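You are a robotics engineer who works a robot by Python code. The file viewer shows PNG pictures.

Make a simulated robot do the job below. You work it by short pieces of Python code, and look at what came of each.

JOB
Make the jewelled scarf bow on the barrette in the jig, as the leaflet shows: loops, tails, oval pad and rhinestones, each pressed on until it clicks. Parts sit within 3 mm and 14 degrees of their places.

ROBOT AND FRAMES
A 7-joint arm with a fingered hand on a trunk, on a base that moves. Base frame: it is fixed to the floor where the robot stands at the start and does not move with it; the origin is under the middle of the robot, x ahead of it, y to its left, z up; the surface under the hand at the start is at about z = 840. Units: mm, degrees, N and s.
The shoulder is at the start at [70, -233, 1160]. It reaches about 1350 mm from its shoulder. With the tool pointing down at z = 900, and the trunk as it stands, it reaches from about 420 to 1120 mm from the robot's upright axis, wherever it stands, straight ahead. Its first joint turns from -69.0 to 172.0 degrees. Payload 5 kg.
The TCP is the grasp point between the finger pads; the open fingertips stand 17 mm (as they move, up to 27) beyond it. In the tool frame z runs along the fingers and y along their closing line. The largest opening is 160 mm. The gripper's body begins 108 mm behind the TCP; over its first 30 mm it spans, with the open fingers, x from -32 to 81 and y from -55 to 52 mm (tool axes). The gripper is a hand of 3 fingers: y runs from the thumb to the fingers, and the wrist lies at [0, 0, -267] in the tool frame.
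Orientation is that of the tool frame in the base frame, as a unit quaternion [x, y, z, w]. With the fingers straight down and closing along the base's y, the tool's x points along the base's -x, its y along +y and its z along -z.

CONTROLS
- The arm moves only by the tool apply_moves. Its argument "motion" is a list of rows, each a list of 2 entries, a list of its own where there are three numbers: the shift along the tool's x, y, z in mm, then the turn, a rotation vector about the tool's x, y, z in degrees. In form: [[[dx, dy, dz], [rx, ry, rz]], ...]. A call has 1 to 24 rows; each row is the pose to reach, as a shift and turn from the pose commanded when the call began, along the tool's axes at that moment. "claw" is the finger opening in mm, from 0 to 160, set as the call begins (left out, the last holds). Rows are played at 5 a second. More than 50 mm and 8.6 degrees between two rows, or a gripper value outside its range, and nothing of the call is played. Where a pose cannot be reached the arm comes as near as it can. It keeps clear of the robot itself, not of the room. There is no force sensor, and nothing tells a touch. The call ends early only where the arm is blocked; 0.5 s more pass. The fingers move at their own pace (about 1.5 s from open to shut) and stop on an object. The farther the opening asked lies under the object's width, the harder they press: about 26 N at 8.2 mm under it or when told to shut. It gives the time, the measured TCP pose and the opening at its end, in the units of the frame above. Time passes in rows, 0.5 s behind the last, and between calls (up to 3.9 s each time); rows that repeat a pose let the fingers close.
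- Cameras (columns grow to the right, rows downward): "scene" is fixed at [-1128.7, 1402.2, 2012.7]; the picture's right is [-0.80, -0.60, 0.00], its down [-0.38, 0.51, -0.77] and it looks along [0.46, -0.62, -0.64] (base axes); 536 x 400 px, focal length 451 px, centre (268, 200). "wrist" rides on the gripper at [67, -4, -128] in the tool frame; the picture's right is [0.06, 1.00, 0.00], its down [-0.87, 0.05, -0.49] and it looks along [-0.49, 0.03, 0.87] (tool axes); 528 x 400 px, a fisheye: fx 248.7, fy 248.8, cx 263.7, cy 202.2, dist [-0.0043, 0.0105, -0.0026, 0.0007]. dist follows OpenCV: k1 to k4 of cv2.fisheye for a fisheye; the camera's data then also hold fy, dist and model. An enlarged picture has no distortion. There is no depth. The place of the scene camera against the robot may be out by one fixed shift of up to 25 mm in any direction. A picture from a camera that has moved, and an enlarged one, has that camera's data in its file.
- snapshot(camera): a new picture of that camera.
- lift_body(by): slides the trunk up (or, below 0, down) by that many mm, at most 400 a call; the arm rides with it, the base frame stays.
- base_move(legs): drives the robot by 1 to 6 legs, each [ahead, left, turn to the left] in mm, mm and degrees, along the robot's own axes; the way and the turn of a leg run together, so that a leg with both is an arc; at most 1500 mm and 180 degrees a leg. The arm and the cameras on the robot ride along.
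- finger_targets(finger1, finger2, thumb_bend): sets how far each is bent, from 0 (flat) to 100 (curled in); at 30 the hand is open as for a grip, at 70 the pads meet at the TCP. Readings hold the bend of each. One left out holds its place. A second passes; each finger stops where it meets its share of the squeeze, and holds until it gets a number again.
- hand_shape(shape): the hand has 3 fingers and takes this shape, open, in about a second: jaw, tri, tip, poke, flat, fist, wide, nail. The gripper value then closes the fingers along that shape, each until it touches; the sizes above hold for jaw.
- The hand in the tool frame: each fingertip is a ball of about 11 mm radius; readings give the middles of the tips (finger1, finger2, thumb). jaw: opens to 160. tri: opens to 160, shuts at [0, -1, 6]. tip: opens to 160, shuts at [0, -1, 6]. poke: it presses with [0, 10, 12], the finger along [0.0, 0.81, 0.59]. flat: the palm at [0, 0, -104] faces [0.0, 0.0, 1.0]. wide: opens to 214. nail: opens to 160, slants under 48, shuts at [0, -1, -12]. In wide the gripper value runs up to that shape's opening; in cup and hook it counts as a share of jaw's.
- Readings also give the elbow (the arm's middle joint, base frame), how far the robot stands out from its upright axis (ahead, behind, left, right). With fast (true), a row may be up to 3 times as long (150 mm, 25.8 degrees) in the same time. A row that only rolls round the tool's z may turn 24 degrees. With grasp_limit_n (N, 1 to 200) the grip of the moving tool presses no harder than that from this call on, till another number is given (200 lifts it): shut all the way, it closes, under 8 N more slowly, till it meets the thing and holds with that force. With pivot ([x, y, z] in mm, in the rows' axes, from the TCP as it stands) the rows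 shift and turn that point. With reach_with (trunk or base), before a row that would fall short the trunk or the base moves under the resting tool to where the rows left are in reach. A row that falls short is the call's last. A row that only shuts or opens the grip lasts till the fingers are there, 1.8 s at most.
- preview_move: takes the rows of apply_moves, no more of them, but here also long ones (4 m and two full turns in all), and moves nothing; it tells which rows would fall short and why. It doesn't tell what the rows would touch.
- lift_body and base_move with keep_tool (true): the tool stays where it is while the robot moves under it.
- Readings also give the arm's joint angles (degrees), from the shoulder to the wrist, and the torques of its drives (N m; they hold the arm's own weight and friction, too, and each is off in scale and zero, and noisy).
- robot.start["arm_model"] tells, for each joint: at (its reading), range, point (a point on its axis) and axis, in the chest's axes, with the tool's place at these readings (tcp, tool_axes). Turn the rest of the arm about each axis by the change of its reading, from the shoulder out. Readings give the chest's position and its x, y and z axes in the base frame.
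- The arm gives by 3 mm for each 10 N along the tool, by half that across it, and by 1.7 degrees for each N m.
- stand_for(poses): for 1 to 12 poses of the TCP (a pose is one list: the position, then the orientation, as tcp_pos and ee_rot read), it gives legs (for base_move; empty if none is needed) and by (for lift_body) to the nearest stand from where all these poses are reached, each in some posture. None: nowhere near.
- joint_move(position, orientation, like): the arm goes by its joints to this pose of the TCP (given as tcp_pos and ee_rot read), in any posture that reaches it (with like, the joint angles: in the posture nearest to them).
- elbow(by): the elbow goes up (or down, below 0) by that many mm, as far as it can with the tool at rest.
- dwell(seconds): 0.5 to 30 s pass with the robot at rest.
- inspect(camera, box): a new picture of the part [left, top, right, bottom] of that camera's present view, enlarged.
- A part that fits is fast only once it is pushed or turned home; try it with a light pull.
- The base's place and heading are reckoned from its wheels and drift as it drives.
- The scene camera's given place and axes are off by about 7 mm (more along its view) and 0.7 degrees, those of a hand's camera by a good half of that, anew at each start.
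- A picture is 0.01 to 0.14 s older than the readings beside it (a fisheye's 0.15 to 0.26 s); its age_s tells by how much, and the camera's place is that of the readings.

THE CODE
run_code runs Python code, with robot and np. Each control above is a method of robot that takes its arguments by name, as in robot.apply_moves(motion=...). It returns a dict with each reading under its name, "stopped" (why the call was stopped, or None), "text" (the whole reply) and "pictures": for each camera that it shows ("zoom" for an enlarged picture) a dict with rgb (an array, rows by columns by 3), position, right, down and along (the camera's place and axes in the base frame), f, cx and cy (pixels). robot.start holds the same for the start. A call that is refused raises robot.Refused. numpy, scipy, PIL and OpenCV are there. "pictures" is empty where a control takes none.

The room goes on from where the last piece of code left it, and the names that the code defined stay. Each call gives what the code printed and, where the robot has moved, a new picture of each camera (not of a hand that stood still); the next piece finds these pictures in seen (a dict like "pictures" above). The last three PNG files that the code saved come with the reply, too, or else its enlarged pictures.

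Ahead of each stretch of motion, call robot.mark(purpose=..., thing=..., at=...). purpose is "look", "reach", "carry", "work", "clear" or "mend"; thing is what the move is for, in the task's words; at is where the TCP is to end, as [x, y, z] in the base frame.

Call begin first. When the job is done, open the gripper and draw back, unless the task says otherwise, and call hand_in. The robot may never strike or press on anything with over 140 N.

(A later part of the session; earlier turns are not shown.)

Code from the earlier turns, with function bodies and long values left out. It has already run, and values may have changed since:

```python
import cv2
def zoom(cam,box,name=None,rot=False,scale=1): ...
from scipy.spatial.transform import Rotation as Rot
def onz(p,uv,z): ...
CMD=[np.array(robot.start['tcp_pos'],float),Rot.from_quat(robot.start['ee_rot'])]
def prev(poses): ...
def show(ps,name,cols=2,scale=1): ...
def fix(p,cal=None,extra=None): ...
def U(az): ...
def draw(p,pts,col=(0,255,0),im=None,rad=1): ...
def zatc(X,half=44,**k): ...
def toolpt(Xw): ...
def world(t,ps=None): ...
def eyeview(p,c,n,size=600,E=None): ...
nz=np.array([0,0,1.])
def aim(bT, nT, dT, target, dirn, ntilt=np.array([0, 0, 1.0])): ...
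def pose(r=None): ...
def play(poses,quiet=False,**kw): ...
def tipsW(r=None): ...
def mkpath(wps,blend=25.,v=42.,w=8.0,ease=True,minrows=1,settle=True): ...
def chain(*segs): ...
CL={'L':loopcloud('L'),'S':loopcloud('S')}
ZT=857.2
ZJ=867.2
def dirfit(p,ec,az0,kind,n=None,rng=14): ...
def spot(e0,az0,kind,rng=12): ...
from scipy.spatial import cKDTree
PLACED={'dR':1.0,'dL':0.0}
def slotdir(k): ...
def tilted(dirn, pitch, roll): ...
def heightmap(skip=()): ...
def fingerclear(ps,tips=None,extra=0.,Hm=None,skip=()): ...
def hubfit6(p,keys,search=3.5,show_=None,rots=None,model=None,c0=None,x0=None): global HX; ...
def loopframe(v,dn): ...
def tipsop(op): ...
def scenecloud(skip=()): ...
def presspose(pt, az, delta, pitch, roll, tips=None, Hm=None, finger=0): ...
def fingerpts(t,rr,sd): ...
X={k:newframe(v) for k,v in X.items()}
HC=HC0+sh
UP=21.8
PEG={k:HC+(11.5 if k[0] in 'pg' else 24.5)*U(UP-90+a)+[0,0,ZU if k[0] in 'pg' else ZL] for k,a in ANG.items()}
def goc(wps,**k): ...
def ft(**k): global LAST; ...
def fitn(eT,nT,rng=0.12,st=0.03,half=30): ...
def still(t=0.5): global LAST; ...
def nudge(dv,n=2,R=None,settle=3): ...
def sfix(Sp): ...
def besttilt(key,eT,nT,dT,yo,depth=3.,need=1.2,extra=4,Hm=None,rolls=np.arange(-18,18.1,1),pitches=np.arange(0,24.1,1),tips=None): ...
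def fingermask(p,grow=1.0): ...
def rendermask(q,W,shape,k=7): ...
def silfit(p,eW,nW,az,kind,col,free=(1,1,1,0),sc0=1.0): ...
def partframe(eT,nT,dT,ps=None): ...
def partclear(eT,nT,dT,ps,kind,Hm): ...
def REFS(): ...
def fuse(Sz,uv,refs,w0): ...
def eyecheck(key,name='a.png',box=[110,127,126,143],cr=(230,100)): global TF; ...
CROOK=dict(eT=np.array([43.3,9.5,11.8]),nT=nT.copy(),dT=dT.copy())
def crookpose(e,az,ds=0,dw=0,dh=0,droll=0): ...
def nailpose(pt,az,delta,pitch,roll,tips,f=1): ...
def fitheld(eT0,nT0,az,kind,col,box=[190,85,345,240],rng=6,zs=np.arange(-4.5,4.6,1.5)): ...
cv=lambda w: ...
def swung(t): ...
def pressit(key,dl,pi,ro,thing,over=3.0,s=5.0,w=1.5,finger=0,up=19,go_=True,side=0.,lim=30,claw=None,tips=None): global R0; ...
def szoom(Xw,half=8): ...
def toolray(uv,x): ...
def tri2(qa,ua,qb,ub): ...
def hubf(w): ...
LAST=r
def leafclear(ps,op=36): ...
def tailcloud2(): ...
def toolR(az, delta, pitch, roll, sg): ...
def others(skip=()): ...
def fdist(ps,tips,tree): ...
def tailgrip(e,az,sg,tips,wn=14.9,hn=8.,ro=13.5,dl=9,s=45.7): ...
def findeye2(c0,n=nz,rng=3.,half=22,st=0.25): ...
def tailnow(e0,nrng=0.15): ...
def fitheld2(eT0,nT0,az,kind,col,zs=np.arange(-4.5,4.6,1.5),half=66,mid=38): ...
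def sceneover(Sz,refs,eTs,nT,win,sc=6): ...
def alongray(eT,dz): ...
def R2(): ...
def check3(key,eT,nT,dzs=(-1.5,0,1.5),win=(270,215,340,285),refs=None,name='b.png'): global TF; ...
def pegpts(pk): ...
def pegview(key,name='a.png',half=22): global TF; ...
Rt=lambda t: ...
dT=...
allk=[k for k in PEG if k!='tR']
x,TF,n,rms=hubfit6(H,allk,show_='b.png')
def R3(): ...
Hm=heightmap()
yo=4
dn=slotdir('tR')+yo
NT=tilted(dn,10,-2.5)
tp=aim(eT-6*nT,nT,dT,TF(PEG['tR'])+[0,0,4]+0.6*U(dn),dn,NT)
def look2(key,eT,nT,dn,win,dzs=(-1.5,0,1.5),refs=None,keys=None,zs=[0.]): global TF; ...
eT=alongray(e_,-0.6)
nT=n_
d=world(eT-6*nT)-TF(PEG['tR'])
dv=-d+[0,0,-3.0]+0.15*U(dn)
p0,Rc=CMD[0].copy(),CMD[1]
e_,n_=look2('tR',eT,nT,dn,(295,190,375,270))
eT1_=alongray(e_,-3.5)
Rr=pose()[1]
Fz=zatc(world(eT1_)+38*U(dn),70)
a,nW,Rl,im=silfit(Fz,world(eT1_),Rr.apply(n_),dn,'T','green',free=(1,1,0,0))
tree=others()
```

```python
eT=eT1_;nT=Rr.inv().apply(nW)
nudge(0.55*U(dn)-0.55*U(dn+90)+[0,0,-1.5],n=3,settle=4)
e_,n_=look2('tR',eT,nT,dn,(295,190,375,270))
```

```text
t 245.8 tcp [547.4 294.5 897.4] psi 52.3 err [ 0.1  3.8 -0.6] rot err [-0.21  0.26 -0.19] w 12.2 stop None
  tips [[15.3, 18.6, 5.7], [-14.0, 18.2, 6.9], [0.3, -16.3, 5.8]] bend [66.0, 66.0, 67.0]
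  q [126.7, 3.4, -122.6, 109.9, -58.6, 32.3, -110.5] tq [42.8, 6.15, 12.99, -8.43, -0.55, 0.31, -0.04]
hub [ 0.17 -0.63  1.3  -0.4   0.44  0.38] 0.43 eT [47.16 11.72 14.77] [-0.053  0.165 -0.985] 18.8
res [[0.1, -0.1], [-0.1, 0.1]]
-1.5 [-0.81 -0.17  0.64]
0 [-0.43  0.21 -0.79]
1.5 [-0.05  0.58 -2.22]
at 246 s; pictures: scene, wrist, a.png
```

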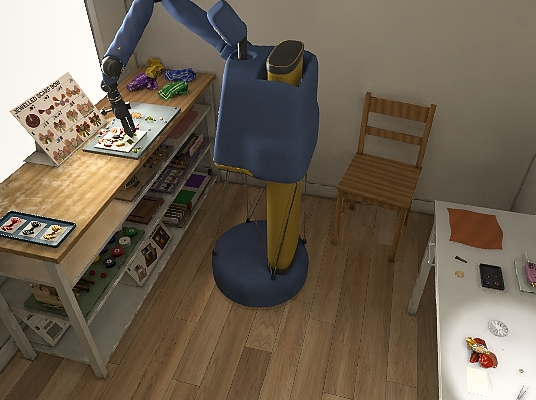

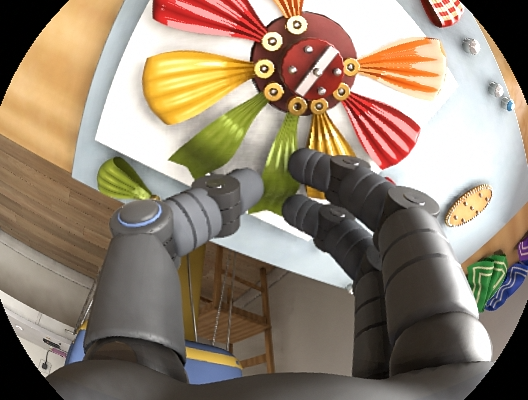

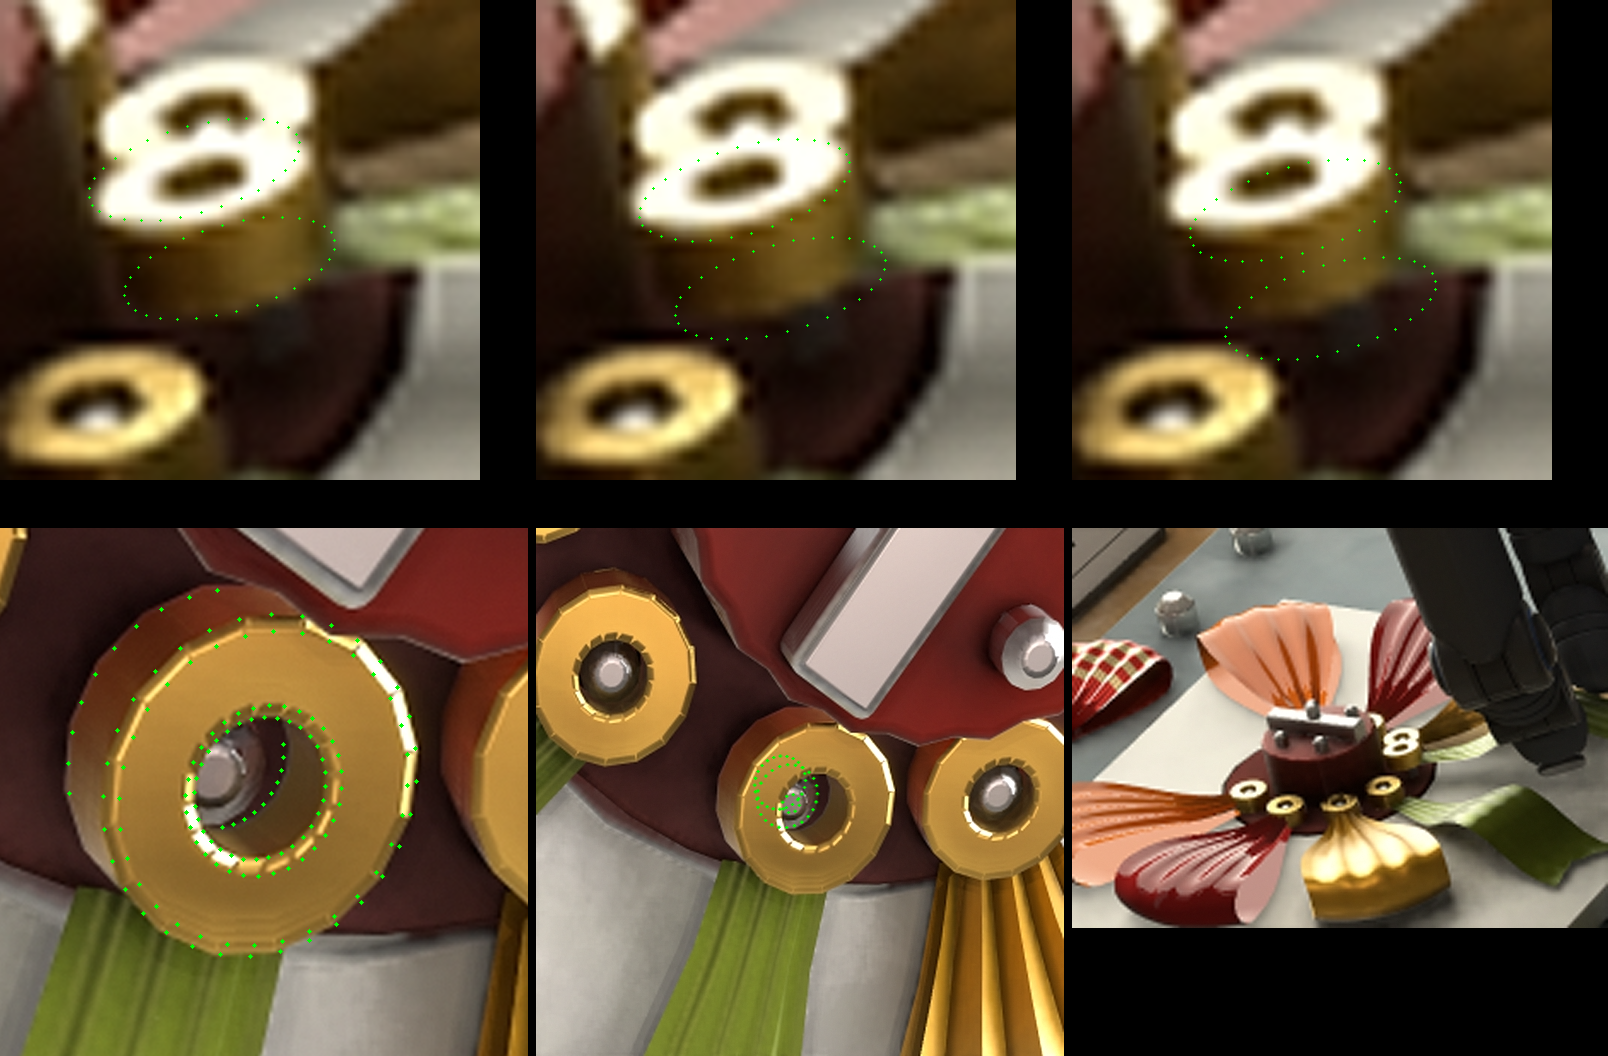

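```python
eT=alongray(e_,-0.5);nT=n_
p0,Rc=CMD[0].copy(),CMD[1]
play([(p0+0.75*a*U(dn)+[0,0,-b],Rc) for a,b in((0.8,0.2),(1,0.8),(1,1.5),(1,2.0),(1,2.001),(1,2.002),(1,2.003))])
e_,n_=look2('tR',eT,nT,dn,(295,190,375,270));print(fingerclear(pose(),Hm=Hm),fdist(pose(),LAST['fingertips'],tree))
```

```text
t 247.3 tcp [546.7 291.9 895.6] psi 52.3 err [-0.   1.8 -0.4] rot err [-0.21  0.26 -0.19] w 12.2 stop None
  tips [[15.3, 18.6, 5.7], [-14.0, 18.2, 6.9], [0.3, -16.3, 5.8]] bend [66.0, 66.0, 67.0]
  q [126.6, 3.4, -122.6, 109.9, -58.6, 32.2, -110.5] tq [43.62, 6.6, 11.79, -9.28, -0.64, 0.3, -0.12]
hub [ 0.27 -0.81  1.78 -0.37  0.53  0.48] 0.55 eT [47.17 11.38 14.26] [-0.053  0.165 -0.985] 18.3
res [[0.1, -0.2], [-0.1, 0.2]]
-1.5 [-0.31 -0.52 -0.37]
0 [ 0.08 -0.15 -1.8 ]
1.5 [ 0.46  0.22 -3.23]
[3.7 6.4 6. ] [1.9 2.4 2.9]
at 247 s; pictures: scene, wrist, a.png
```

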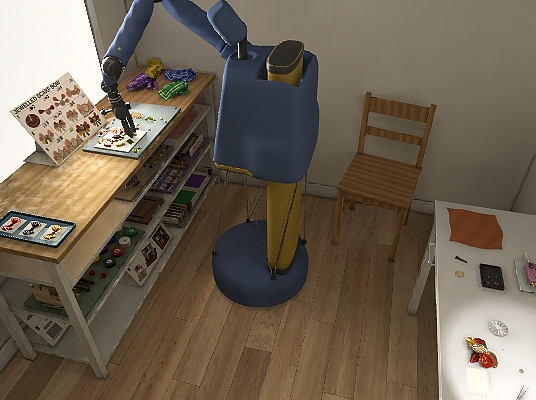

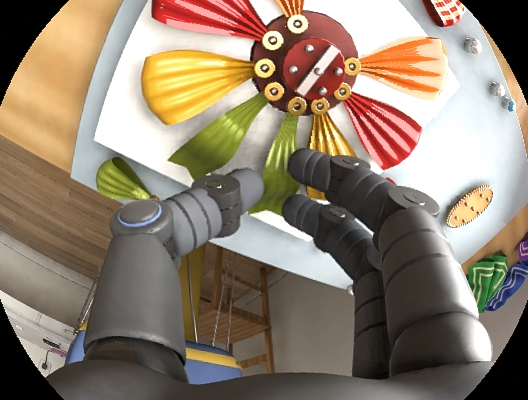

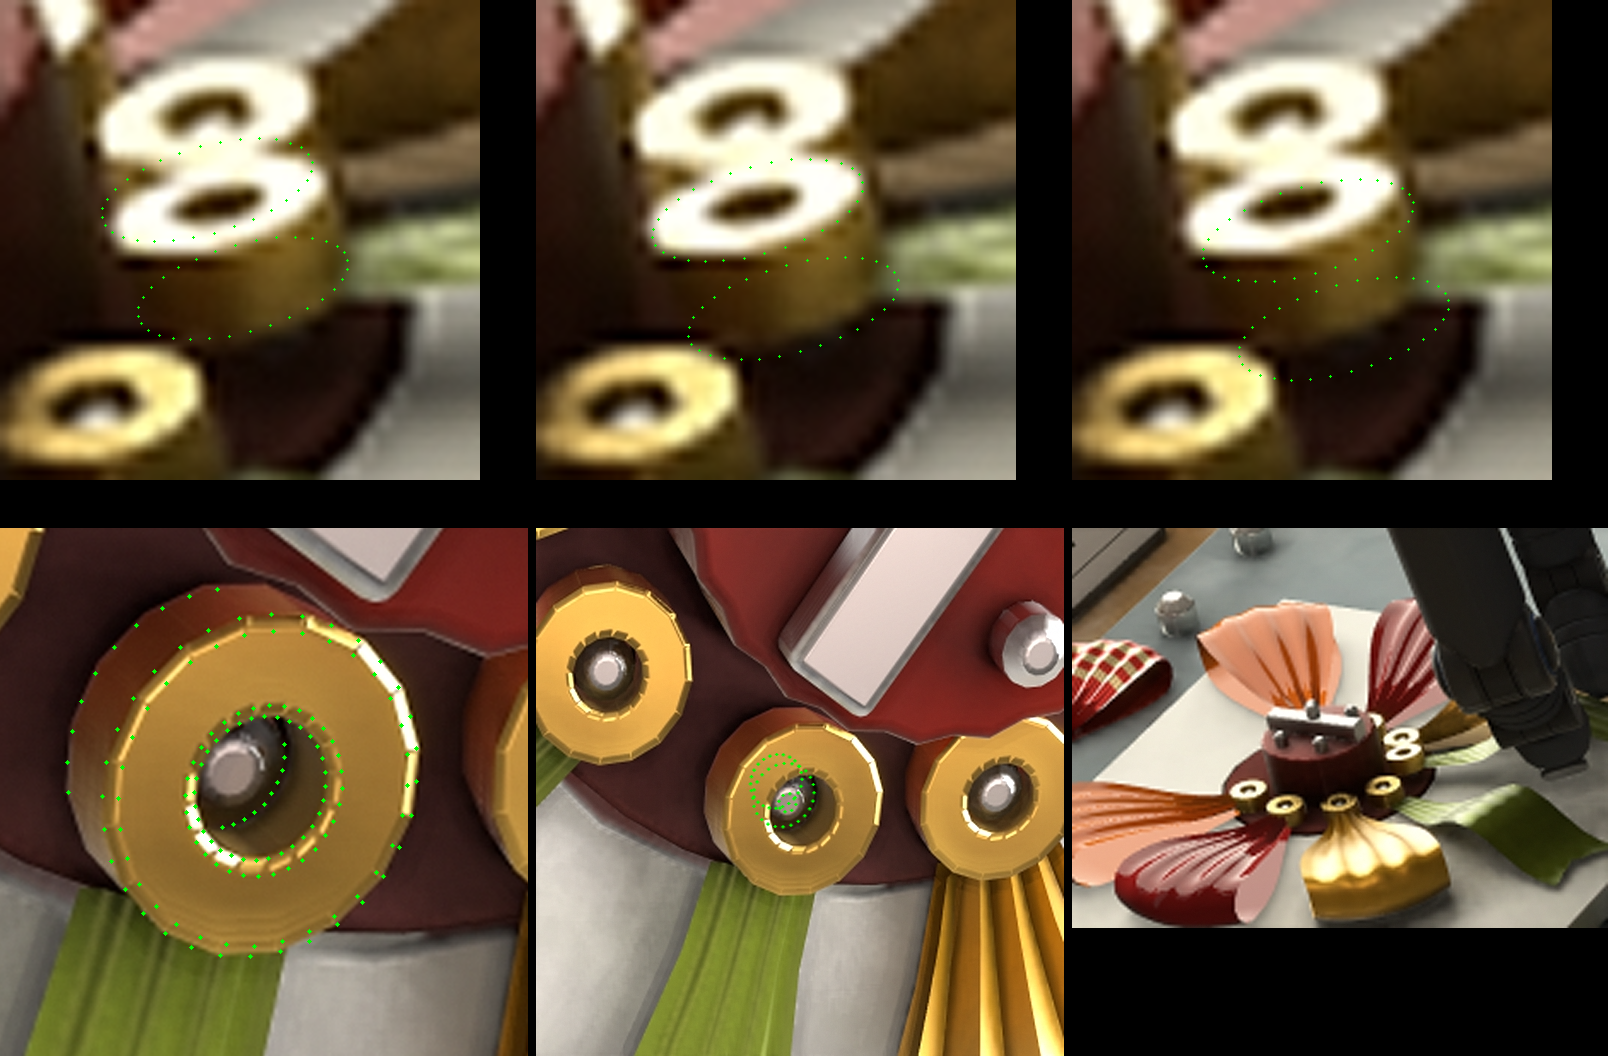

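```python
eT=e_;nT=n_
p0,Rc=CMD[0].copy(),CMD[1]
play([(p0+0.1*U(dn)+[0,0,-b],Rc) for b in(0.7,1.3,1.301,1.302,1.303)])
e_,n_=look2('tR',eT,nT,dn,(295,190,375,270));print(fingerclear(pose(),Hm=Hm),fdist(pose(),LAST['fingertips'],tree),fingerclear(pose(),Hm=Hm,extra=4))
```

```text
t 248.4 tcp [546.4 292.5 895.5] psi 52.3 err [-0.3  2.4  0.8] rot err [-0.21  0.26 -0.19] w 12.2 stop None
  tips [[15.3, 18.6, 5.7], [-14.0, 18.2, 6.9], [0.1, -15.6, 4.1]] bend [66.0, 66.0, 67.0]
  q [126.5, 3.4, -122.7, 110.0, -58.6, 32.0, -110.4] tq [43.03, 6.43, 11.66, -8.05, -0.77, 0.22, 0.0]
hub [ 0.46 -0.66 -0.03 -0.53  0.33  0.33] 0.52 eT [47.22 11.34 14.25] [-0.082  0.193 -0.978] 18.9
res [[0.1, -0.1], [-0.1, 0.1]]
-1.5 [-0.13 -0.74 -1.48]
0 [ 0.25 -0.37 -2.91]
1.5 [ 0.63 -0.   -4.34]
[1.  3.4 4.8] [0.5 0.8 2.7] [ 0.5 -0.2  2.8]
at 248 s; pictures: scene, wrist, a.png
```

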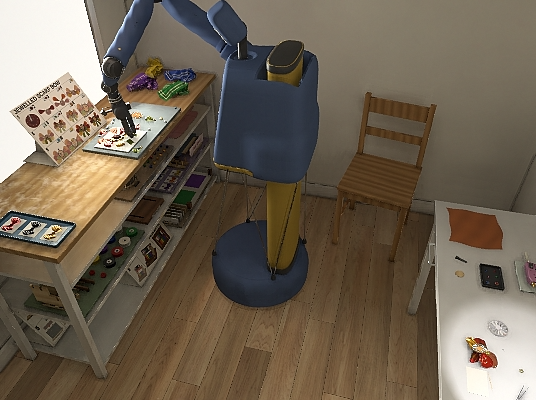

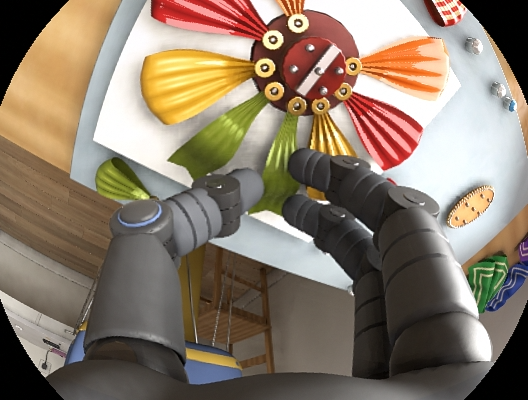

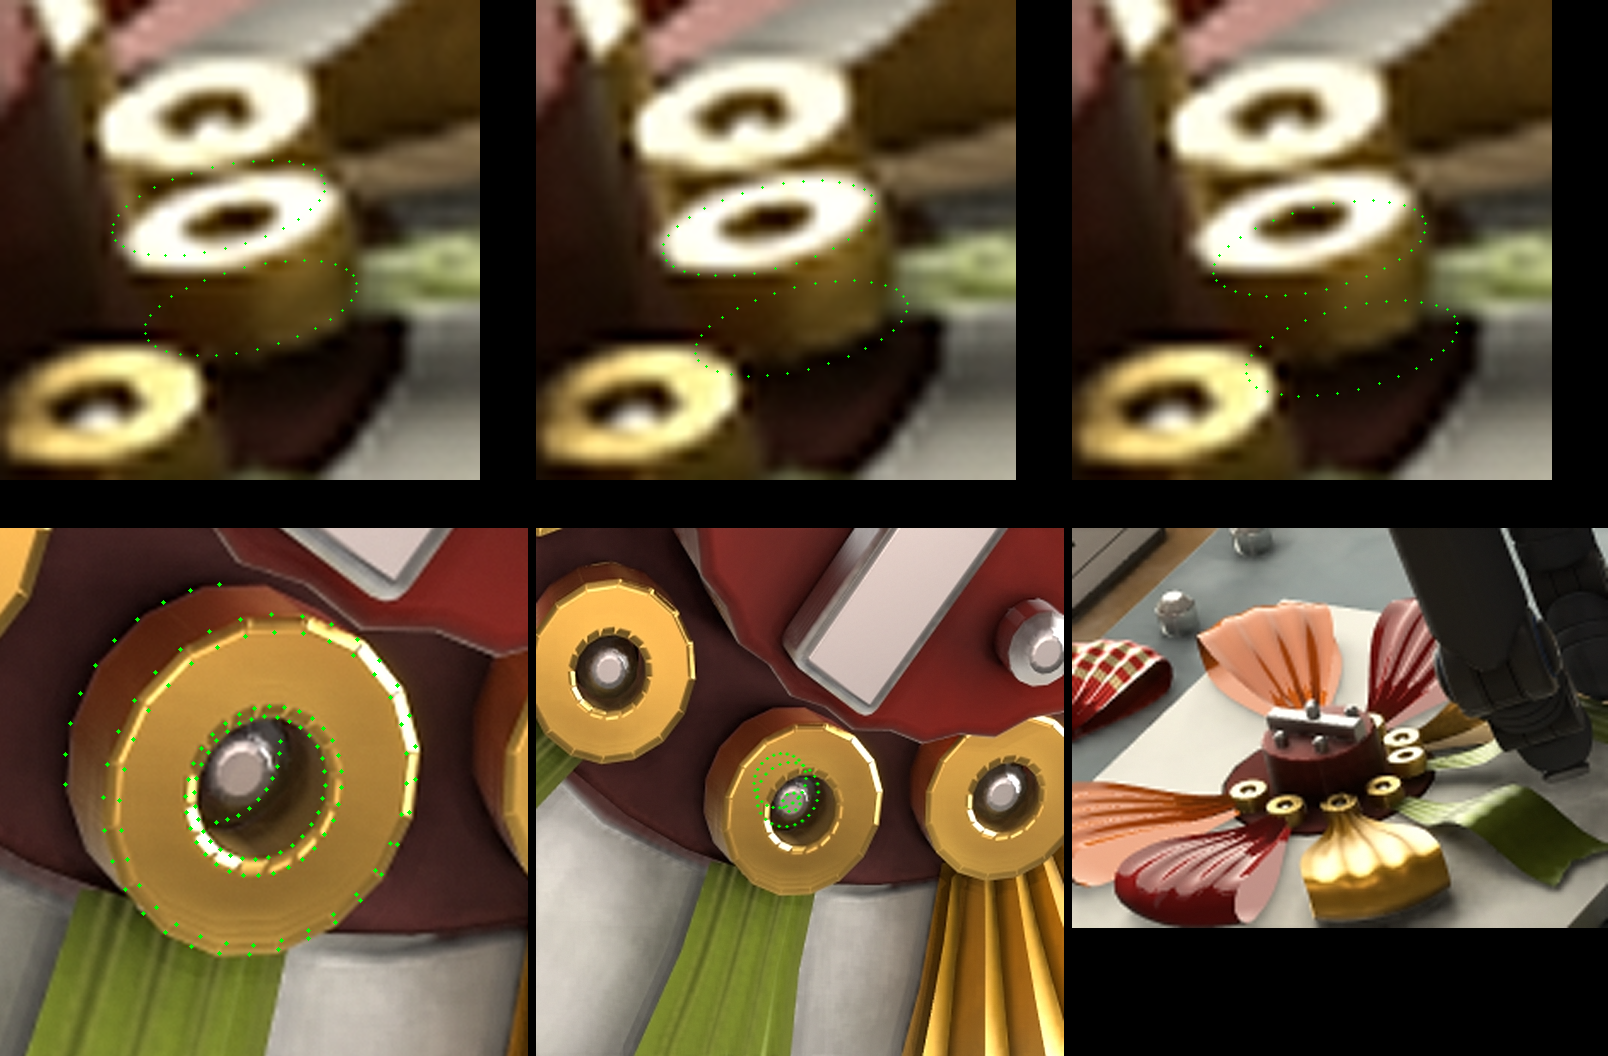

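```python
robot.mark(purpose='clear',thing='right green tail',at=[float(v) for v in pose()[0]])
ft(thumb_bend=64.5)
H=zatc(HC+[0,0,880],52);x,TF,n,rms=hubfit6(H,allk);pk=TF(PEG['tR'])
pz=zatc(pk+38*U(dn),75);a,im=dirfit(pz,pk+[0,0,2.5],dn,'T');print(a-slotdir('tR')+360)
show([zatc(pk,22),im,zoom('scene',[110,127,126,143])],'a.png',cols=3)
```

```text
t 249.4 tcp [546.4 292.4 895.2] psi 52.4 err [-0.3  2.3  0.5] rot err [-0.11  0.06 -0.31] w 29.5 stop None
  tips [[14.6, 18.7, 5.6], [-15.4, 17.3, 7.5], [-0.4, -23.0, 4.6]] bend [66.0, 67.0, 64.0]
  q [126.5, 3.4, -122.7, 109.9, -58.6, 32.2, -110.5] tq [42.41, 6.28, 11.74, -9.16, -0.49, 0.26, 0.12]
363.0758769864906
at 249 s; pictures: scene, wrist, a.png
```

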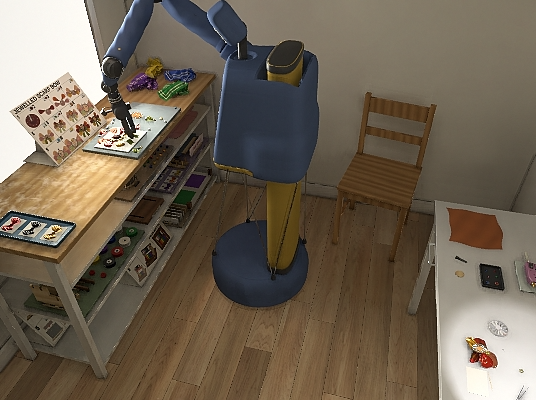

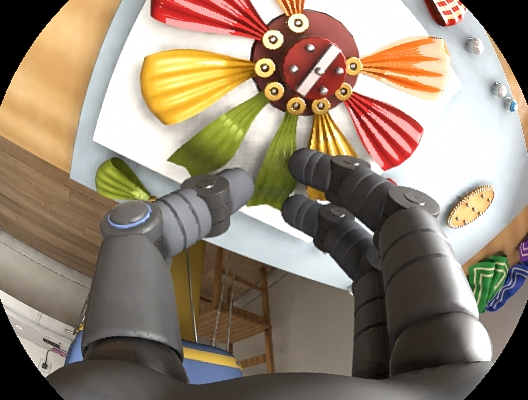

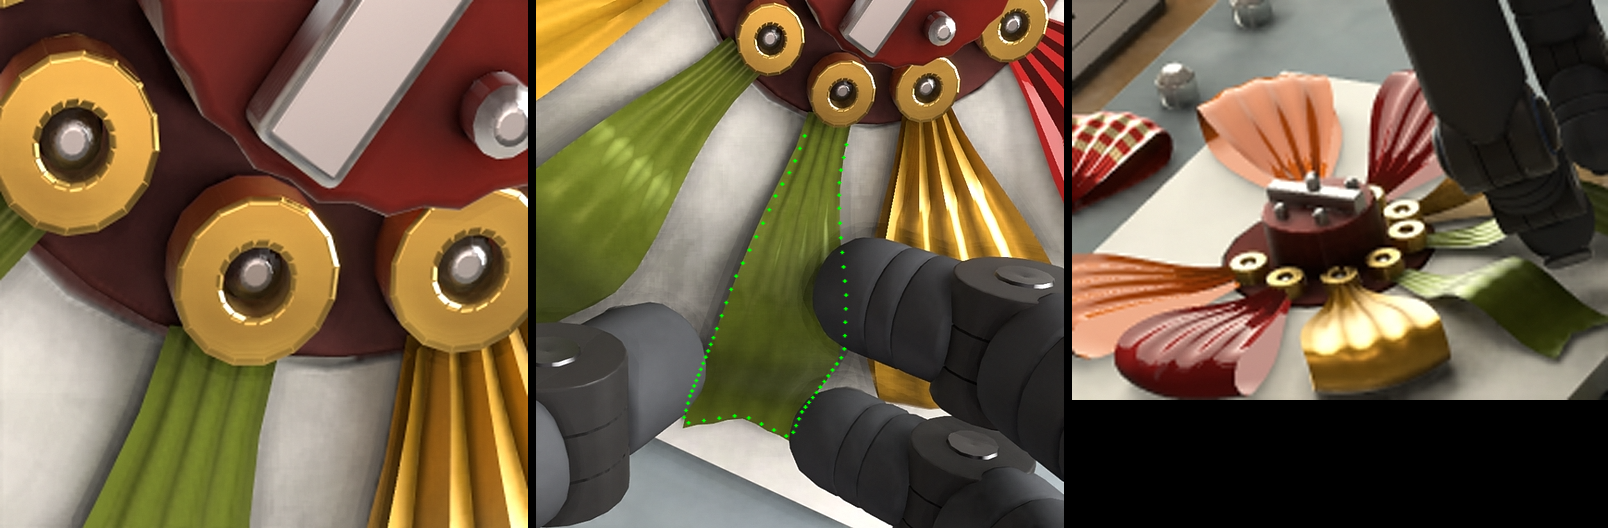

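```python
PLACED['tR']=3.0
for dl,ro in((7,5),(9,3),(7,2)):ps=pressit('tR',dl,20,ro,'right green tail',finger=0,s=4.3,w=1.0,up=14,go_=False)
```

```text
press pose [554.9 318.2 898.4] 49.7 [ 0.   4.1 -3.7] touch [4.3 1.  6. ]
least clearance on the way 1.3
every row is in reach
press pose [555.6 316.8 899.2] 52.2 [ 0.   3.8 -1.4] touch [4.3 1.  6. ]
least clearance on the way 3.6
every row is in reach
press pose [555.7 317.6 899.3] 50.3 [ 0.   4.  -1.2] touch [4.3 1.  6. ]
least clearance on the way 3.8
every row is in reach
at 249 s; pictures: scene, wrist
```

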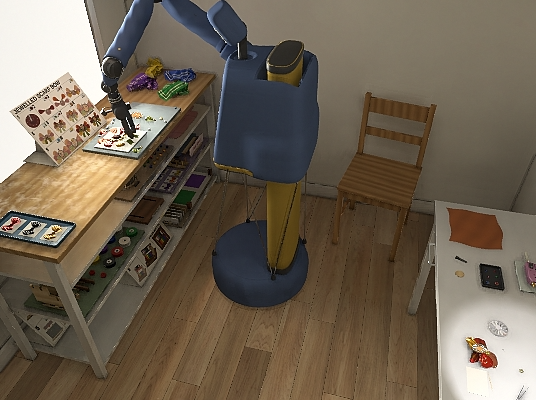

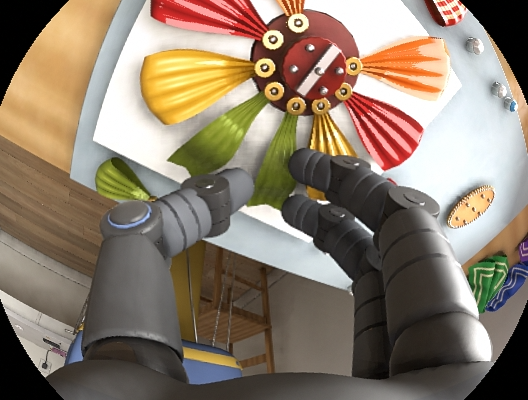

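```python
Hm=heightmap();dn=slotdir('tR')+3;tips=LAST['fingertips']
for dl in (3,8,13,18):
  for pi in (20,23):
    for ro in (-6,-3,0):
        ps,cl=presspose(pk+4.3*U(dn)+1*U(dn+90),dn,dl,pi,ro,tips=tips,Hm=Hm,finger=0)
        W=ps[0]+ps[1].apply(fingerpts(tips[0],11,1));ij=np.round(W[:,:2]-HC[:2]+130).astype(int);k_=np.argmin(W[:,2]-Hm[ij[:,0],ij[:,1]])
        core=cKDTree(scenecloud()[scenecloud()[:,2]>878]).query(W)[0].min()
        print(dl,pi,ro,cl,loopframe(W[k_]-pk+[0,0,4.7],dn),round(core,1))
```

```text
3 20 -6 [0.  3.6 4.4] [4.3 1.  6. ] 4.4
3 20 -3 [0.  3.9 1.8] [4.3 1.  6. ] 4.4
3 20 0 [ 0.   3.7 -0.7] [4.3 1.  6. ] 4.5
3 23 -6 [0.  5.5 5.1] [4.3 1.  6. ] 3.8
3 23 -3 [0.  5.6 2.6] [4.3 1.  6. ] 3.8
3 23 0 [0.  5.6 0.1] [4.3 1.  6. ] 3.7
8 20 -6 [0.  3.3 5.7] [4.3 1.  6. ] 4.5
8 20 -3 [0.  3.5 3.2] [4.3 1.  6. ] 4.4
8 20 0 [0.  3.7 0.8] [4.3 1.  6. ] 4.5
8 23 -6 [0.  5.  6.6] [4.3 1.  6. ] 3.8
8 23 -3 [0.  5.2 4.2] [4.3 1.  6. ] 3.8
8 23 0 [0.  5.7 1.8] [4.3 1.  6. ] 3.7
13 20 -6 [0.  3.  6.9] [4.3 1.  6. ] 4.4
13 20 -3 [0.  3.4 4.5] [4.3 1.  6. ] 4.4
13 20 0 [0.  3.8 2.2] [4.3 1.  6. ] 4.4
13 23 -6 [0.  5.  8.1] [4.3 1.  6. ] 3.7
13 23 -3 [0.  5.3 5.8] [4.3 1.  6. ] 3.5
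13 23 0 [0.  5.6 3.5] [4.3 1.  6. ] 3.6
18 20 -6 [0.  2.7 8. ] [4.3 1.  6. ] 3.9
18 20 -3 [0.  3.1 5.8] [4.3 1.  6. ] 3.9
18 20 0 [0.  3.8 3.6] [4.3 1.  6. ] 3.9
18 23 -6 [0.  4.7 9.4] [4.3 1.  6. ] 3.1
18 23 -3 [0.  5.2 7.2] [4.3 1.  6. ] 3.0
18 23 0 [0.  5.7 5.1] [4.3 1.  6. ] 3.1
at 249 s; pictures: none, as the robot has not moved
```

```python
ps=pressit('tR',11,22,-4,'right green tail',finger=0,s=4.0,w=0.8,up=14,over=4.2)
show([zoom('scene',[110,127,126,143]),zatc(HC+[0,0,880],52)],'a.png')
```

```text
press pose [558.6 315.1 900.6] 55.7 [0.  3.6 4.4] touch [7.19 1.51 6.04]
least clearance on the way 5.0
every row is in reach
t 252.6 tcp [560.9 315.8 897.2] psi 55.7 err [1.5 2.2 2.8] rot err [-0.01  0.   -0.2 ] w 26.5 stop None
  tips [[15.6, 15.0, 5.1], [-14.9, 18.3, 6.2], [0.0, -23.2, 4.0]] bend [69.0, 66.0, 64.0]
  q [121.7, 3.2, -124.8, 97.6, -58.5, 49.1, -122.1] tq [42.8, 4.41, 10.76, -7.52, -0.19, -0.29, 0.08]
force [-0.1 -0.6 10. ] nail [ 2.94 -2.52  1.69]
at 253 s; pictures: scene, wrist, a.png
```

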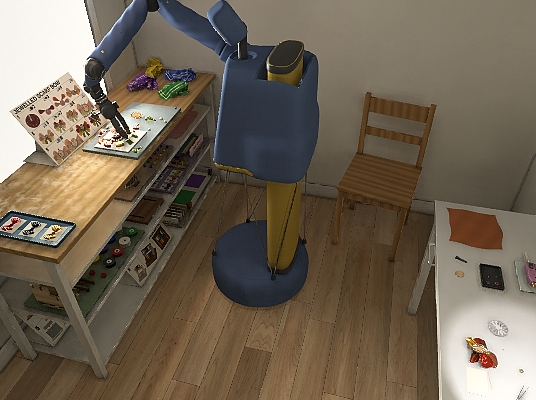

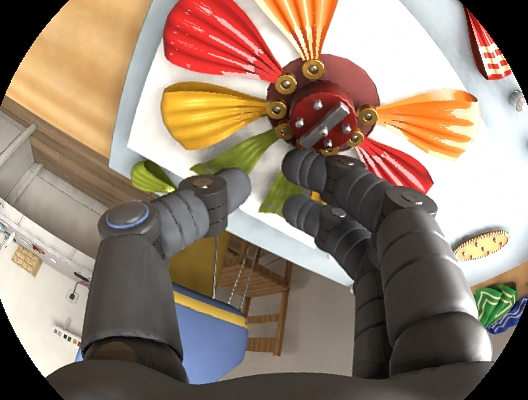

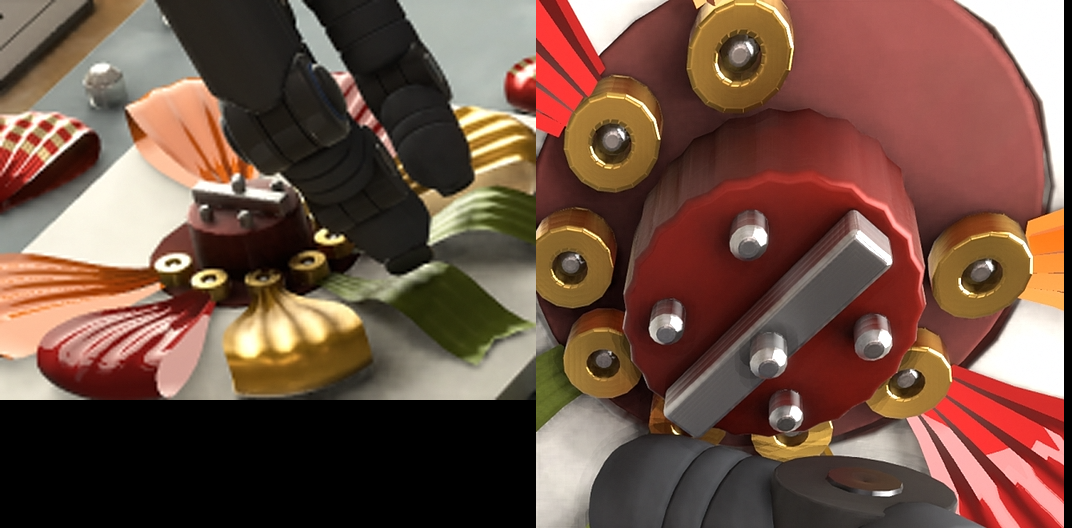

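```python
C=CL['S'];print(C.shape)
for s in range(6,54,3):
    m=np.abs(C[:,0]-s)<1.0
    if m.any():print(s,'w',np.round(C[m,1].max(),1),'z',np.round(C[m,2].min(),1),np.round(C[m,2].max(),1),'edge z',np.round(np.sort(C[m][np.abs(C[m,1])>C[m,1].max()-1.2][:,2])[[0,-1]],1))
print(CROOK)
show([zoom('scene',[8,68,110,170])],'a.png',cols=1,scale=2)
import glob;print(sorted(glob.glob('*.png'))[:5],[f for f in glob.glob('*.png') if not f[0].isdigit()])
```

```text
(7762, 3)
6 w 3.9 z 0.0 6.0 edge z [0.  4.1]
9 w 5.5 z 0.0 5.0 edge z [0.  4.8]
12 w 7.0 z 0.0 6.0 edge z [0.  5.8]
15 w 8.5 z 0.0 7.1 edge z [0. 7.]
18 w 10.1 z 0.0 8.2 edge z [0.  8.1]
21 w 11.4 z 0.0 9.4 edge z [0. 9.]
24 w 12.7 z 0.0 10.4 edge z [ 0. 10.]
27 w 14.0 z 0.0 11.4 edge z [ 0. 11.]
30 w 15.1 z 0.0 12.4 edge z [ 0.  11.9]
33 w 15.7 z 0.0 13.3 edge z [ 0.  12.3]
36 w 16.4 z 0.0 13.8 edge z [ 0.  12.7]
39 w 16.6 z 0.0 14.2 edge z [ 0. 13.]
42 w 16.6 z 0.0 14.6 edge z [ 0.8 12.2]
45 w 16.6 z 0.0 14.7 edge z [3.2 9.7]
48 w 12.5 z 1.0 13.7 edge z [4.  9.8]
51 w 5.8 z 3.7 11.0 edge z [6.  8.5]
{'eT': array([43.3,  9.5, 11.8]), 'nT': array([-0.09915326,  0.32076081, -0.94195601]), 'dT': array([-0.991766  , -0.1063258 ,  0.07137946])}
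['a.png', 'b.png', 'c.png', 's.png', 'w.png'] ['a.png', 'c.png', 's.png', 'w.png', 'b.png']
at 253 s; pictures: a.png
```

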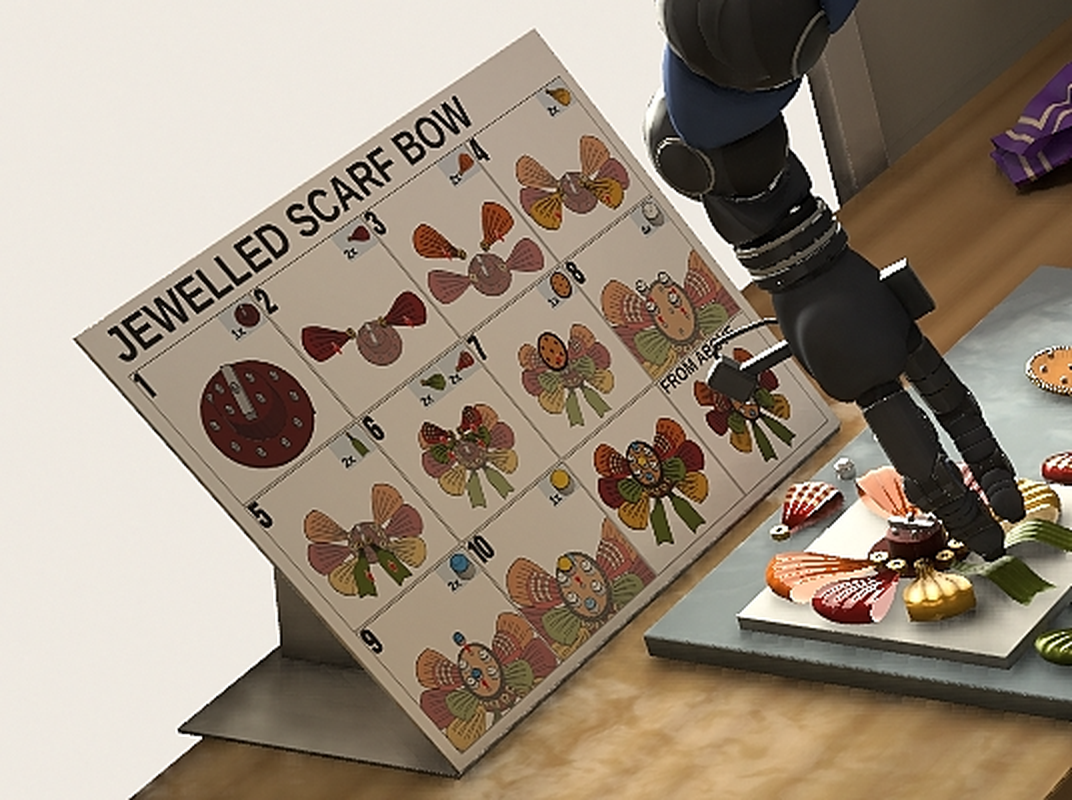

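```python
def sgrip(e,az,sg,ro=8,hn=7.7,dl=9.5,s=33,wn=15.3,op=19):return tailgrip(e,az,sg,tipsop(op),wn=wn,hn=hn,ro=ro,dl=dl,s=s)
def gripreport(gp,e,az,kind,ops=(19,34),floor=None):
    Wp=e-[0,0,6]+Rot.from_euler('z',az,degrees=True).apply(CL[kind]);tr=cKDTree(Wp)
    for op in ops:
        out=[]
        for t,rr,sd in zip(tipsop(op),(11,11,11.7),(1,1,-1)):
            W=gp[0]+gp[1].apply(fingerpts(t,rr,sd));c=gp[0]+gp[1].apply(t);nail=W[-25:]
            hr=(W-HC)@U(UP-90);hu=(W-HC)@U(UP);fl=np.where((np.abs(hr)<95)&(hu>-110)&(hu<70),ZJ,np.where((hu>-162.5)&(hu<124)&(hr>-113),ZT,845))
            out.append((loopframe(c-e+[0,0,6],az).round(1).tolist(),'ball',round(tr.query(c)[0]-rr,1),'nail',round(tr.query(nail)[0].min(),1),'floor',round((W[:,2]-fl).min(),1)))
        print('op',op);[print('   ',o) for o in out]
e=X['eG1'].copy();az=98.
gp=sgrip(e,az,-1,ro=11.5,hn=9.3);gripreport(gp,e,az,'S',(17,19,30))
p0,Rc=CMD[0].copy(),CMD[1];hv=(gp[0]+[0,0,36],gp[1])
rows=chain(([(p0+[0,0,7],Rc)],dict(ease=False,settle=False)),([(p0+[0,0,36]+8*U(dn),Rc),(hv[0]+[8,0,16],hv[1]),hv],dict(v=30,w=7,blend=18)))
rows+=[(rows[-1][0]+[0,0,-0.01],rows[-1][1])]
print(len(rows),[fingerclear(r,tipsop(30),Hm=Hm).min() for r in rows]);print(prev(rows)['text'])
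```

```text
op 17
    ([48.2, -12.8, 21.6], 'ball', -1.5, 'nail', np.float64(0.5), 'floor', np.float64(6.5))
    ([18.6, -8.0, 20.7], 'ball', 0.8, 'nail', np.float64(0.1), 'floor', np.float64(8.3))
    ([40.0, 28.5, 14.3], 'ball', 0.3, 'nail', np.float64(18.2), 'floor', np.float64(2.5))
op 19
    ([48.0, -13.8, 21.8], 'ball', -1.1, 'nail', np.float64(0.4), 'floor', np.float64(4.5))
    ([18.4, -8.9, 20.9], 'ball', 1.1, 'nail', np.float64(1.0), 'floor', np.float64(8.5))
    ([40.2, 29.4, 14.1], 'ball', 1.2, 'nail', np.float64(19.2), 'floor', np.float64(2.3))
op 30
    ([47.1, -19.1, 22.9], 'ball', 1.4, 'nail', np.float64(5.3), 'floor', np.float64(0.9))
    ([17.6, -14.2, 21.9], 'ball', 2.8, 'nail', np.float64(6.3), 'floor', np.float64(9.6))
    ([41.1, 34.8, 13.0], 'ball', 6.5, 'nail', np.float64(24.7), 'floor', np.float64(2.7))
13 [np.float64(-0.6), np.float64(14.7), np.float64(30.2), np.float64(30.5), np.float64(29.1), np.float64(28.0), np.float64(37.6), np.float64(42.8), np.float64(41.0), np.float64(30.1), np.float64(24.5), np.float64(24.3), np.float64(24.3)]
every row is in reach
fingertips at the last pose, as now bent (base frame): [[455.0, 367.0, 915.0], [458.0, 337.0, 912.0], [417.0, 353.0, 908.0]]
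at 253 s; pictures: scene, wrist
```

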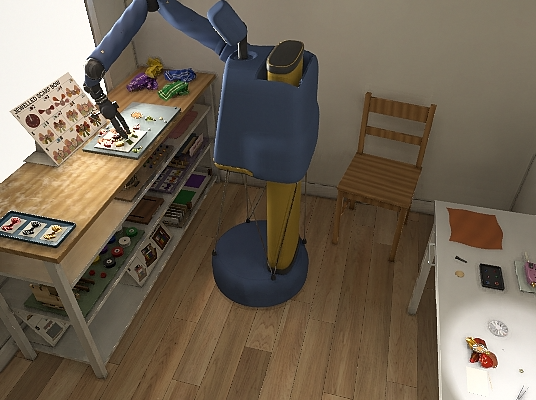

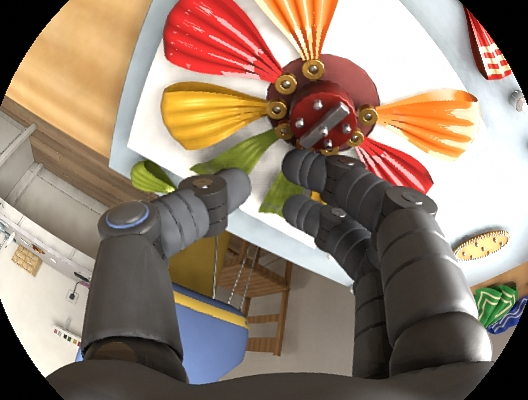

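```python
robot.mark(purpose='clear',thing='right green tail',at=[float(v) for v in p0+[0,0,22]+4*U(dn)])
play([(p0+[0,0,6],Rc),(p0+[0,0,16]+2*U(dn),Rc),(p0+[0,0,22]+4*U(dn),Rc)])
Sz=zoom('scene',[110,127,126,143]);show([cv2.resize(Sz['rgb'][170:330,140:400],None,fx=4,fy=4,interpolation=cv2.INTER_CUBIC)],'a.png',cols=1)
```

```text
t 253.5 tcp [555.8 314.  917. ] psi 55.6 err [-0.6  3.1  0.6] rot err [ 0.14 -0.02 -0.17] w 29.3 stop None
  tips [[15.7, 18.1, 6.1], [-14.9, 18.3, 6.2], [0.0, -23.2, 4.0]] bend [66.0, 66.0, 64.0]
  q [123.2, 3.7, -124.0, 98.4, -59.1, 50.3, -122.0] tq [47.42, 6.29, 12.77, -9.03, -0.58, 0.71, 0.04]
at 254 s; pictures: scene, wrist, a.png
```

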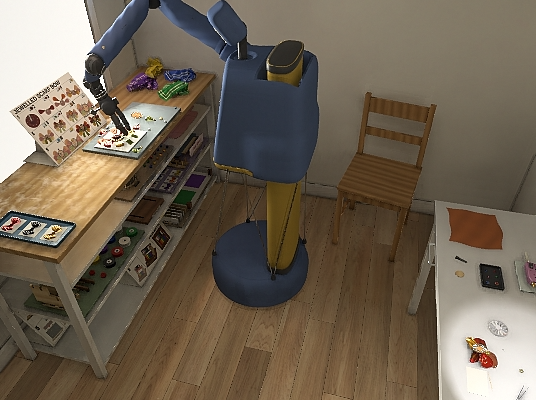

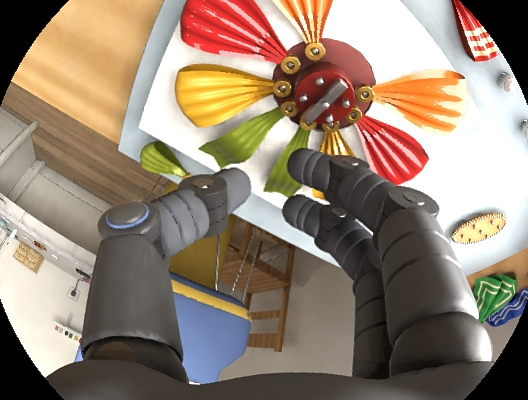

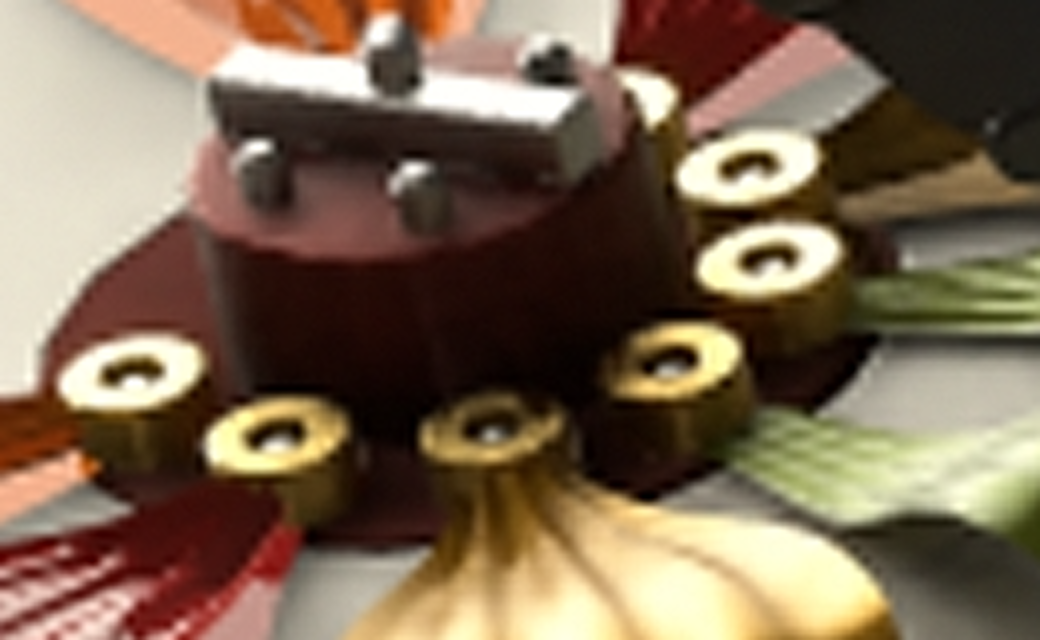

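```python
p0,Rc=CMD[0].copy(),CMD[1]
rows=mkpath([(p0+[0,0,14]+8*U(dn),Rc),(hv[0]+[8,0,14],hv[1]),hv],v=30,w=7,blend=18)
rows+=[(rows[-1][0]+[0,0,-0.01*i],rows[-1][1]) for i in(1,2)]
robot.mark(purpose='reach',thing='small green loop',at=[float(v) for v in gp[0]])
play(rows,claw=30,grasp_limit_n=5)
e,az,Fz,im=spot(X['eG1'],98,'S');print(hubf(e))
show([Fz,im],'a.png')
```

```text
t 256.0 tcp [439.6 352.9 916.7] psi 88.8 err [0.1 2.2 0.4] rot err [ 0.08 -0.2  -0.13] w 30.0 stop None
  tips [[15.9, 25.4, 6.3], [-15.1, 24.7, 7.6], [-0.2, -27.1, 3.7]] bend [63.0, 63.0, 62.0]
  q [133.7, -4.3, -115.6, 121.5, -52.6, 15.8, -124.6] tq [35.6, 10.12, 10.52, -7.46, -0.39, -0.01, -0.12]
eyelet [453.55 316.31 863.2 ] 9.5 dir 99.5
[ -36.5 -144.4  863.2]
at 256 s; pictures: scene, wrist, a.png
```

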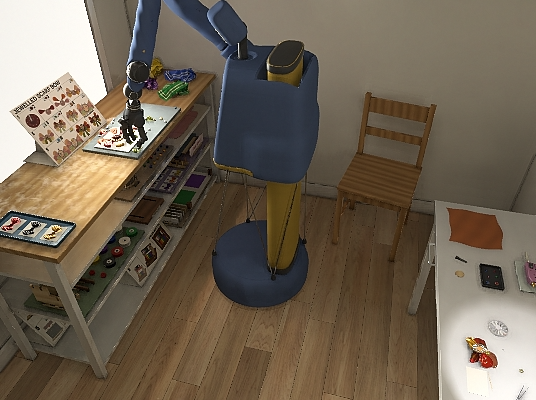

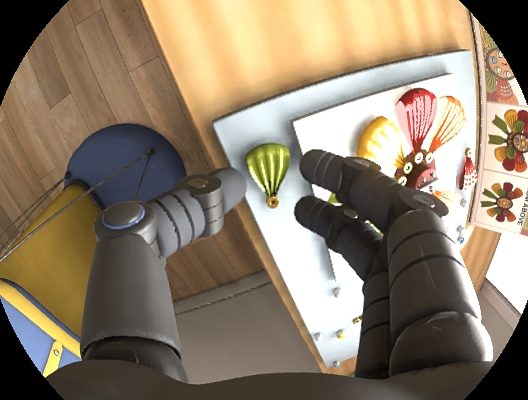

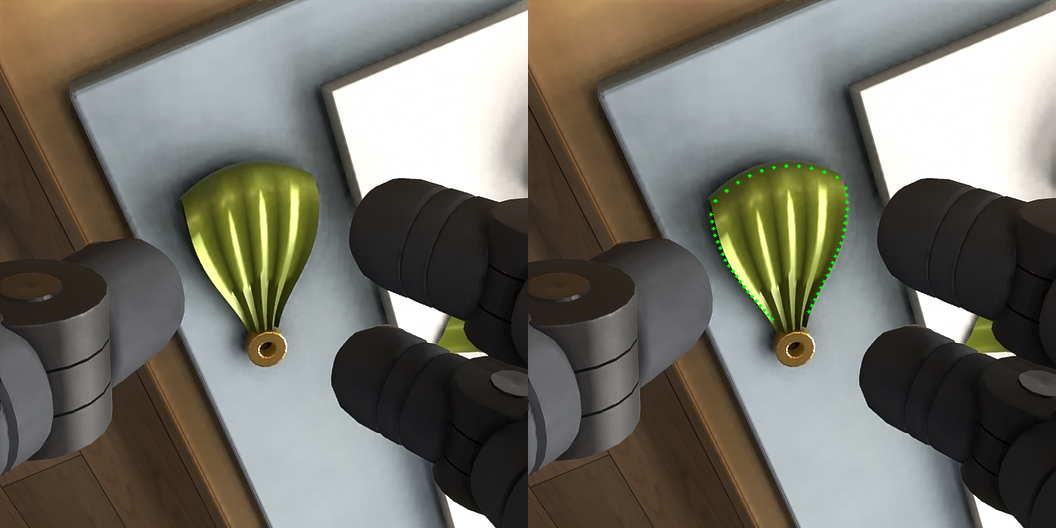

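```python
e,s_,p_=findeye2(e,rng=2);print(e,s_)
az,im=dirfit(Fz,e,az,'S');print(az)
q=fix(Fz);print(hubf(onz(q,(333,93),ZJ)),hubf(onz(q,(440,430),ZJ)),hubf(onz(q,(76,95),ZT)),hubf(onz(q,(270,500),ZT)))
a,nW,Rl,im2=silfit(Fz,e,nz,az,'S','green',free=(1,0,0,1));print(a)
gp=sgrip(e,az,-1,ro=12,hn=9.0);gripreport(gp,e,az,'S',(17,30))
Ri=gp[1].inv();eT0=Ri.apply(e-gp[0]);nT0=Ri.apply(nz);dT0=Ri.apply(U(az));print(eT0)
Hm=heightmap()
for yo in(0,):print(besttilt('gR',eT0,nT0,dT0,yo,Hm=Hm,tips=tipsop(17),extra=0))
show([eyeview(p_,e,nz,528),im2],'a.png')
```

```text
[453.29904537 316.06053833 863.2       ] 16.259605
98.75
[ -95.  -109.3  867.2] [  10.  -106.3  867.2] [-114.5 -163.3  857.2] [  18.6 -161.5  857.2]
silfit [ 0.7  0.  -0.   0.9] 3.22
99.4339635507681
op 17
    ([48.2, -12.7, 21.3], 'ball', -1.9, 'nail', np.float64(0.4), 'floor', np.float64(6.5))
    ([18.6, -7.8, 20.3], 'ball', 0.5, 'nail', np.float64(0.4), 'floor', np.float64(8.0))
    ([40.0, 28.5, 13.6], 'ball', 0.3, 'nail', np.float64(18.2), 'floor', np.float64(2.0))
op 30
    ([47.1, -19.0, 22.7], 'ball', 1.1, 'nail', np.float64(5.3), 'floor', np.float64(0.9))
    ([17.6, -14.1, 21.6], 'ball', 2.5, 'nail', np.float64(6.3), 'floor', np.float64(9.4))
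    ([41.1, 34.8, 12.2], 'ball', 6.5, 'nail', np.float64(24.7), 'floor', np.float64(3.0))
[-35.1204169   12.07097678  18.35339393]
[(np.float64(0.0), np.float64(0.0), np.float64(0.0), array([12.4, 19.6,  3. ]), array([12.4, 19.6,  3. ])), (np.float64(0.0), np.float64(-1.0), np.float64(1.0), array([12.7, 19.8,  2.4]), array([12.7, 19.8,  2.4])), (np.float64(0.0), np.float64(1.0), np.float64(1.0), array([12.1, 19.4,  3.6]), array([12.1, 19.4,  3.6]))]
at 256 s; pictures: a.png
```

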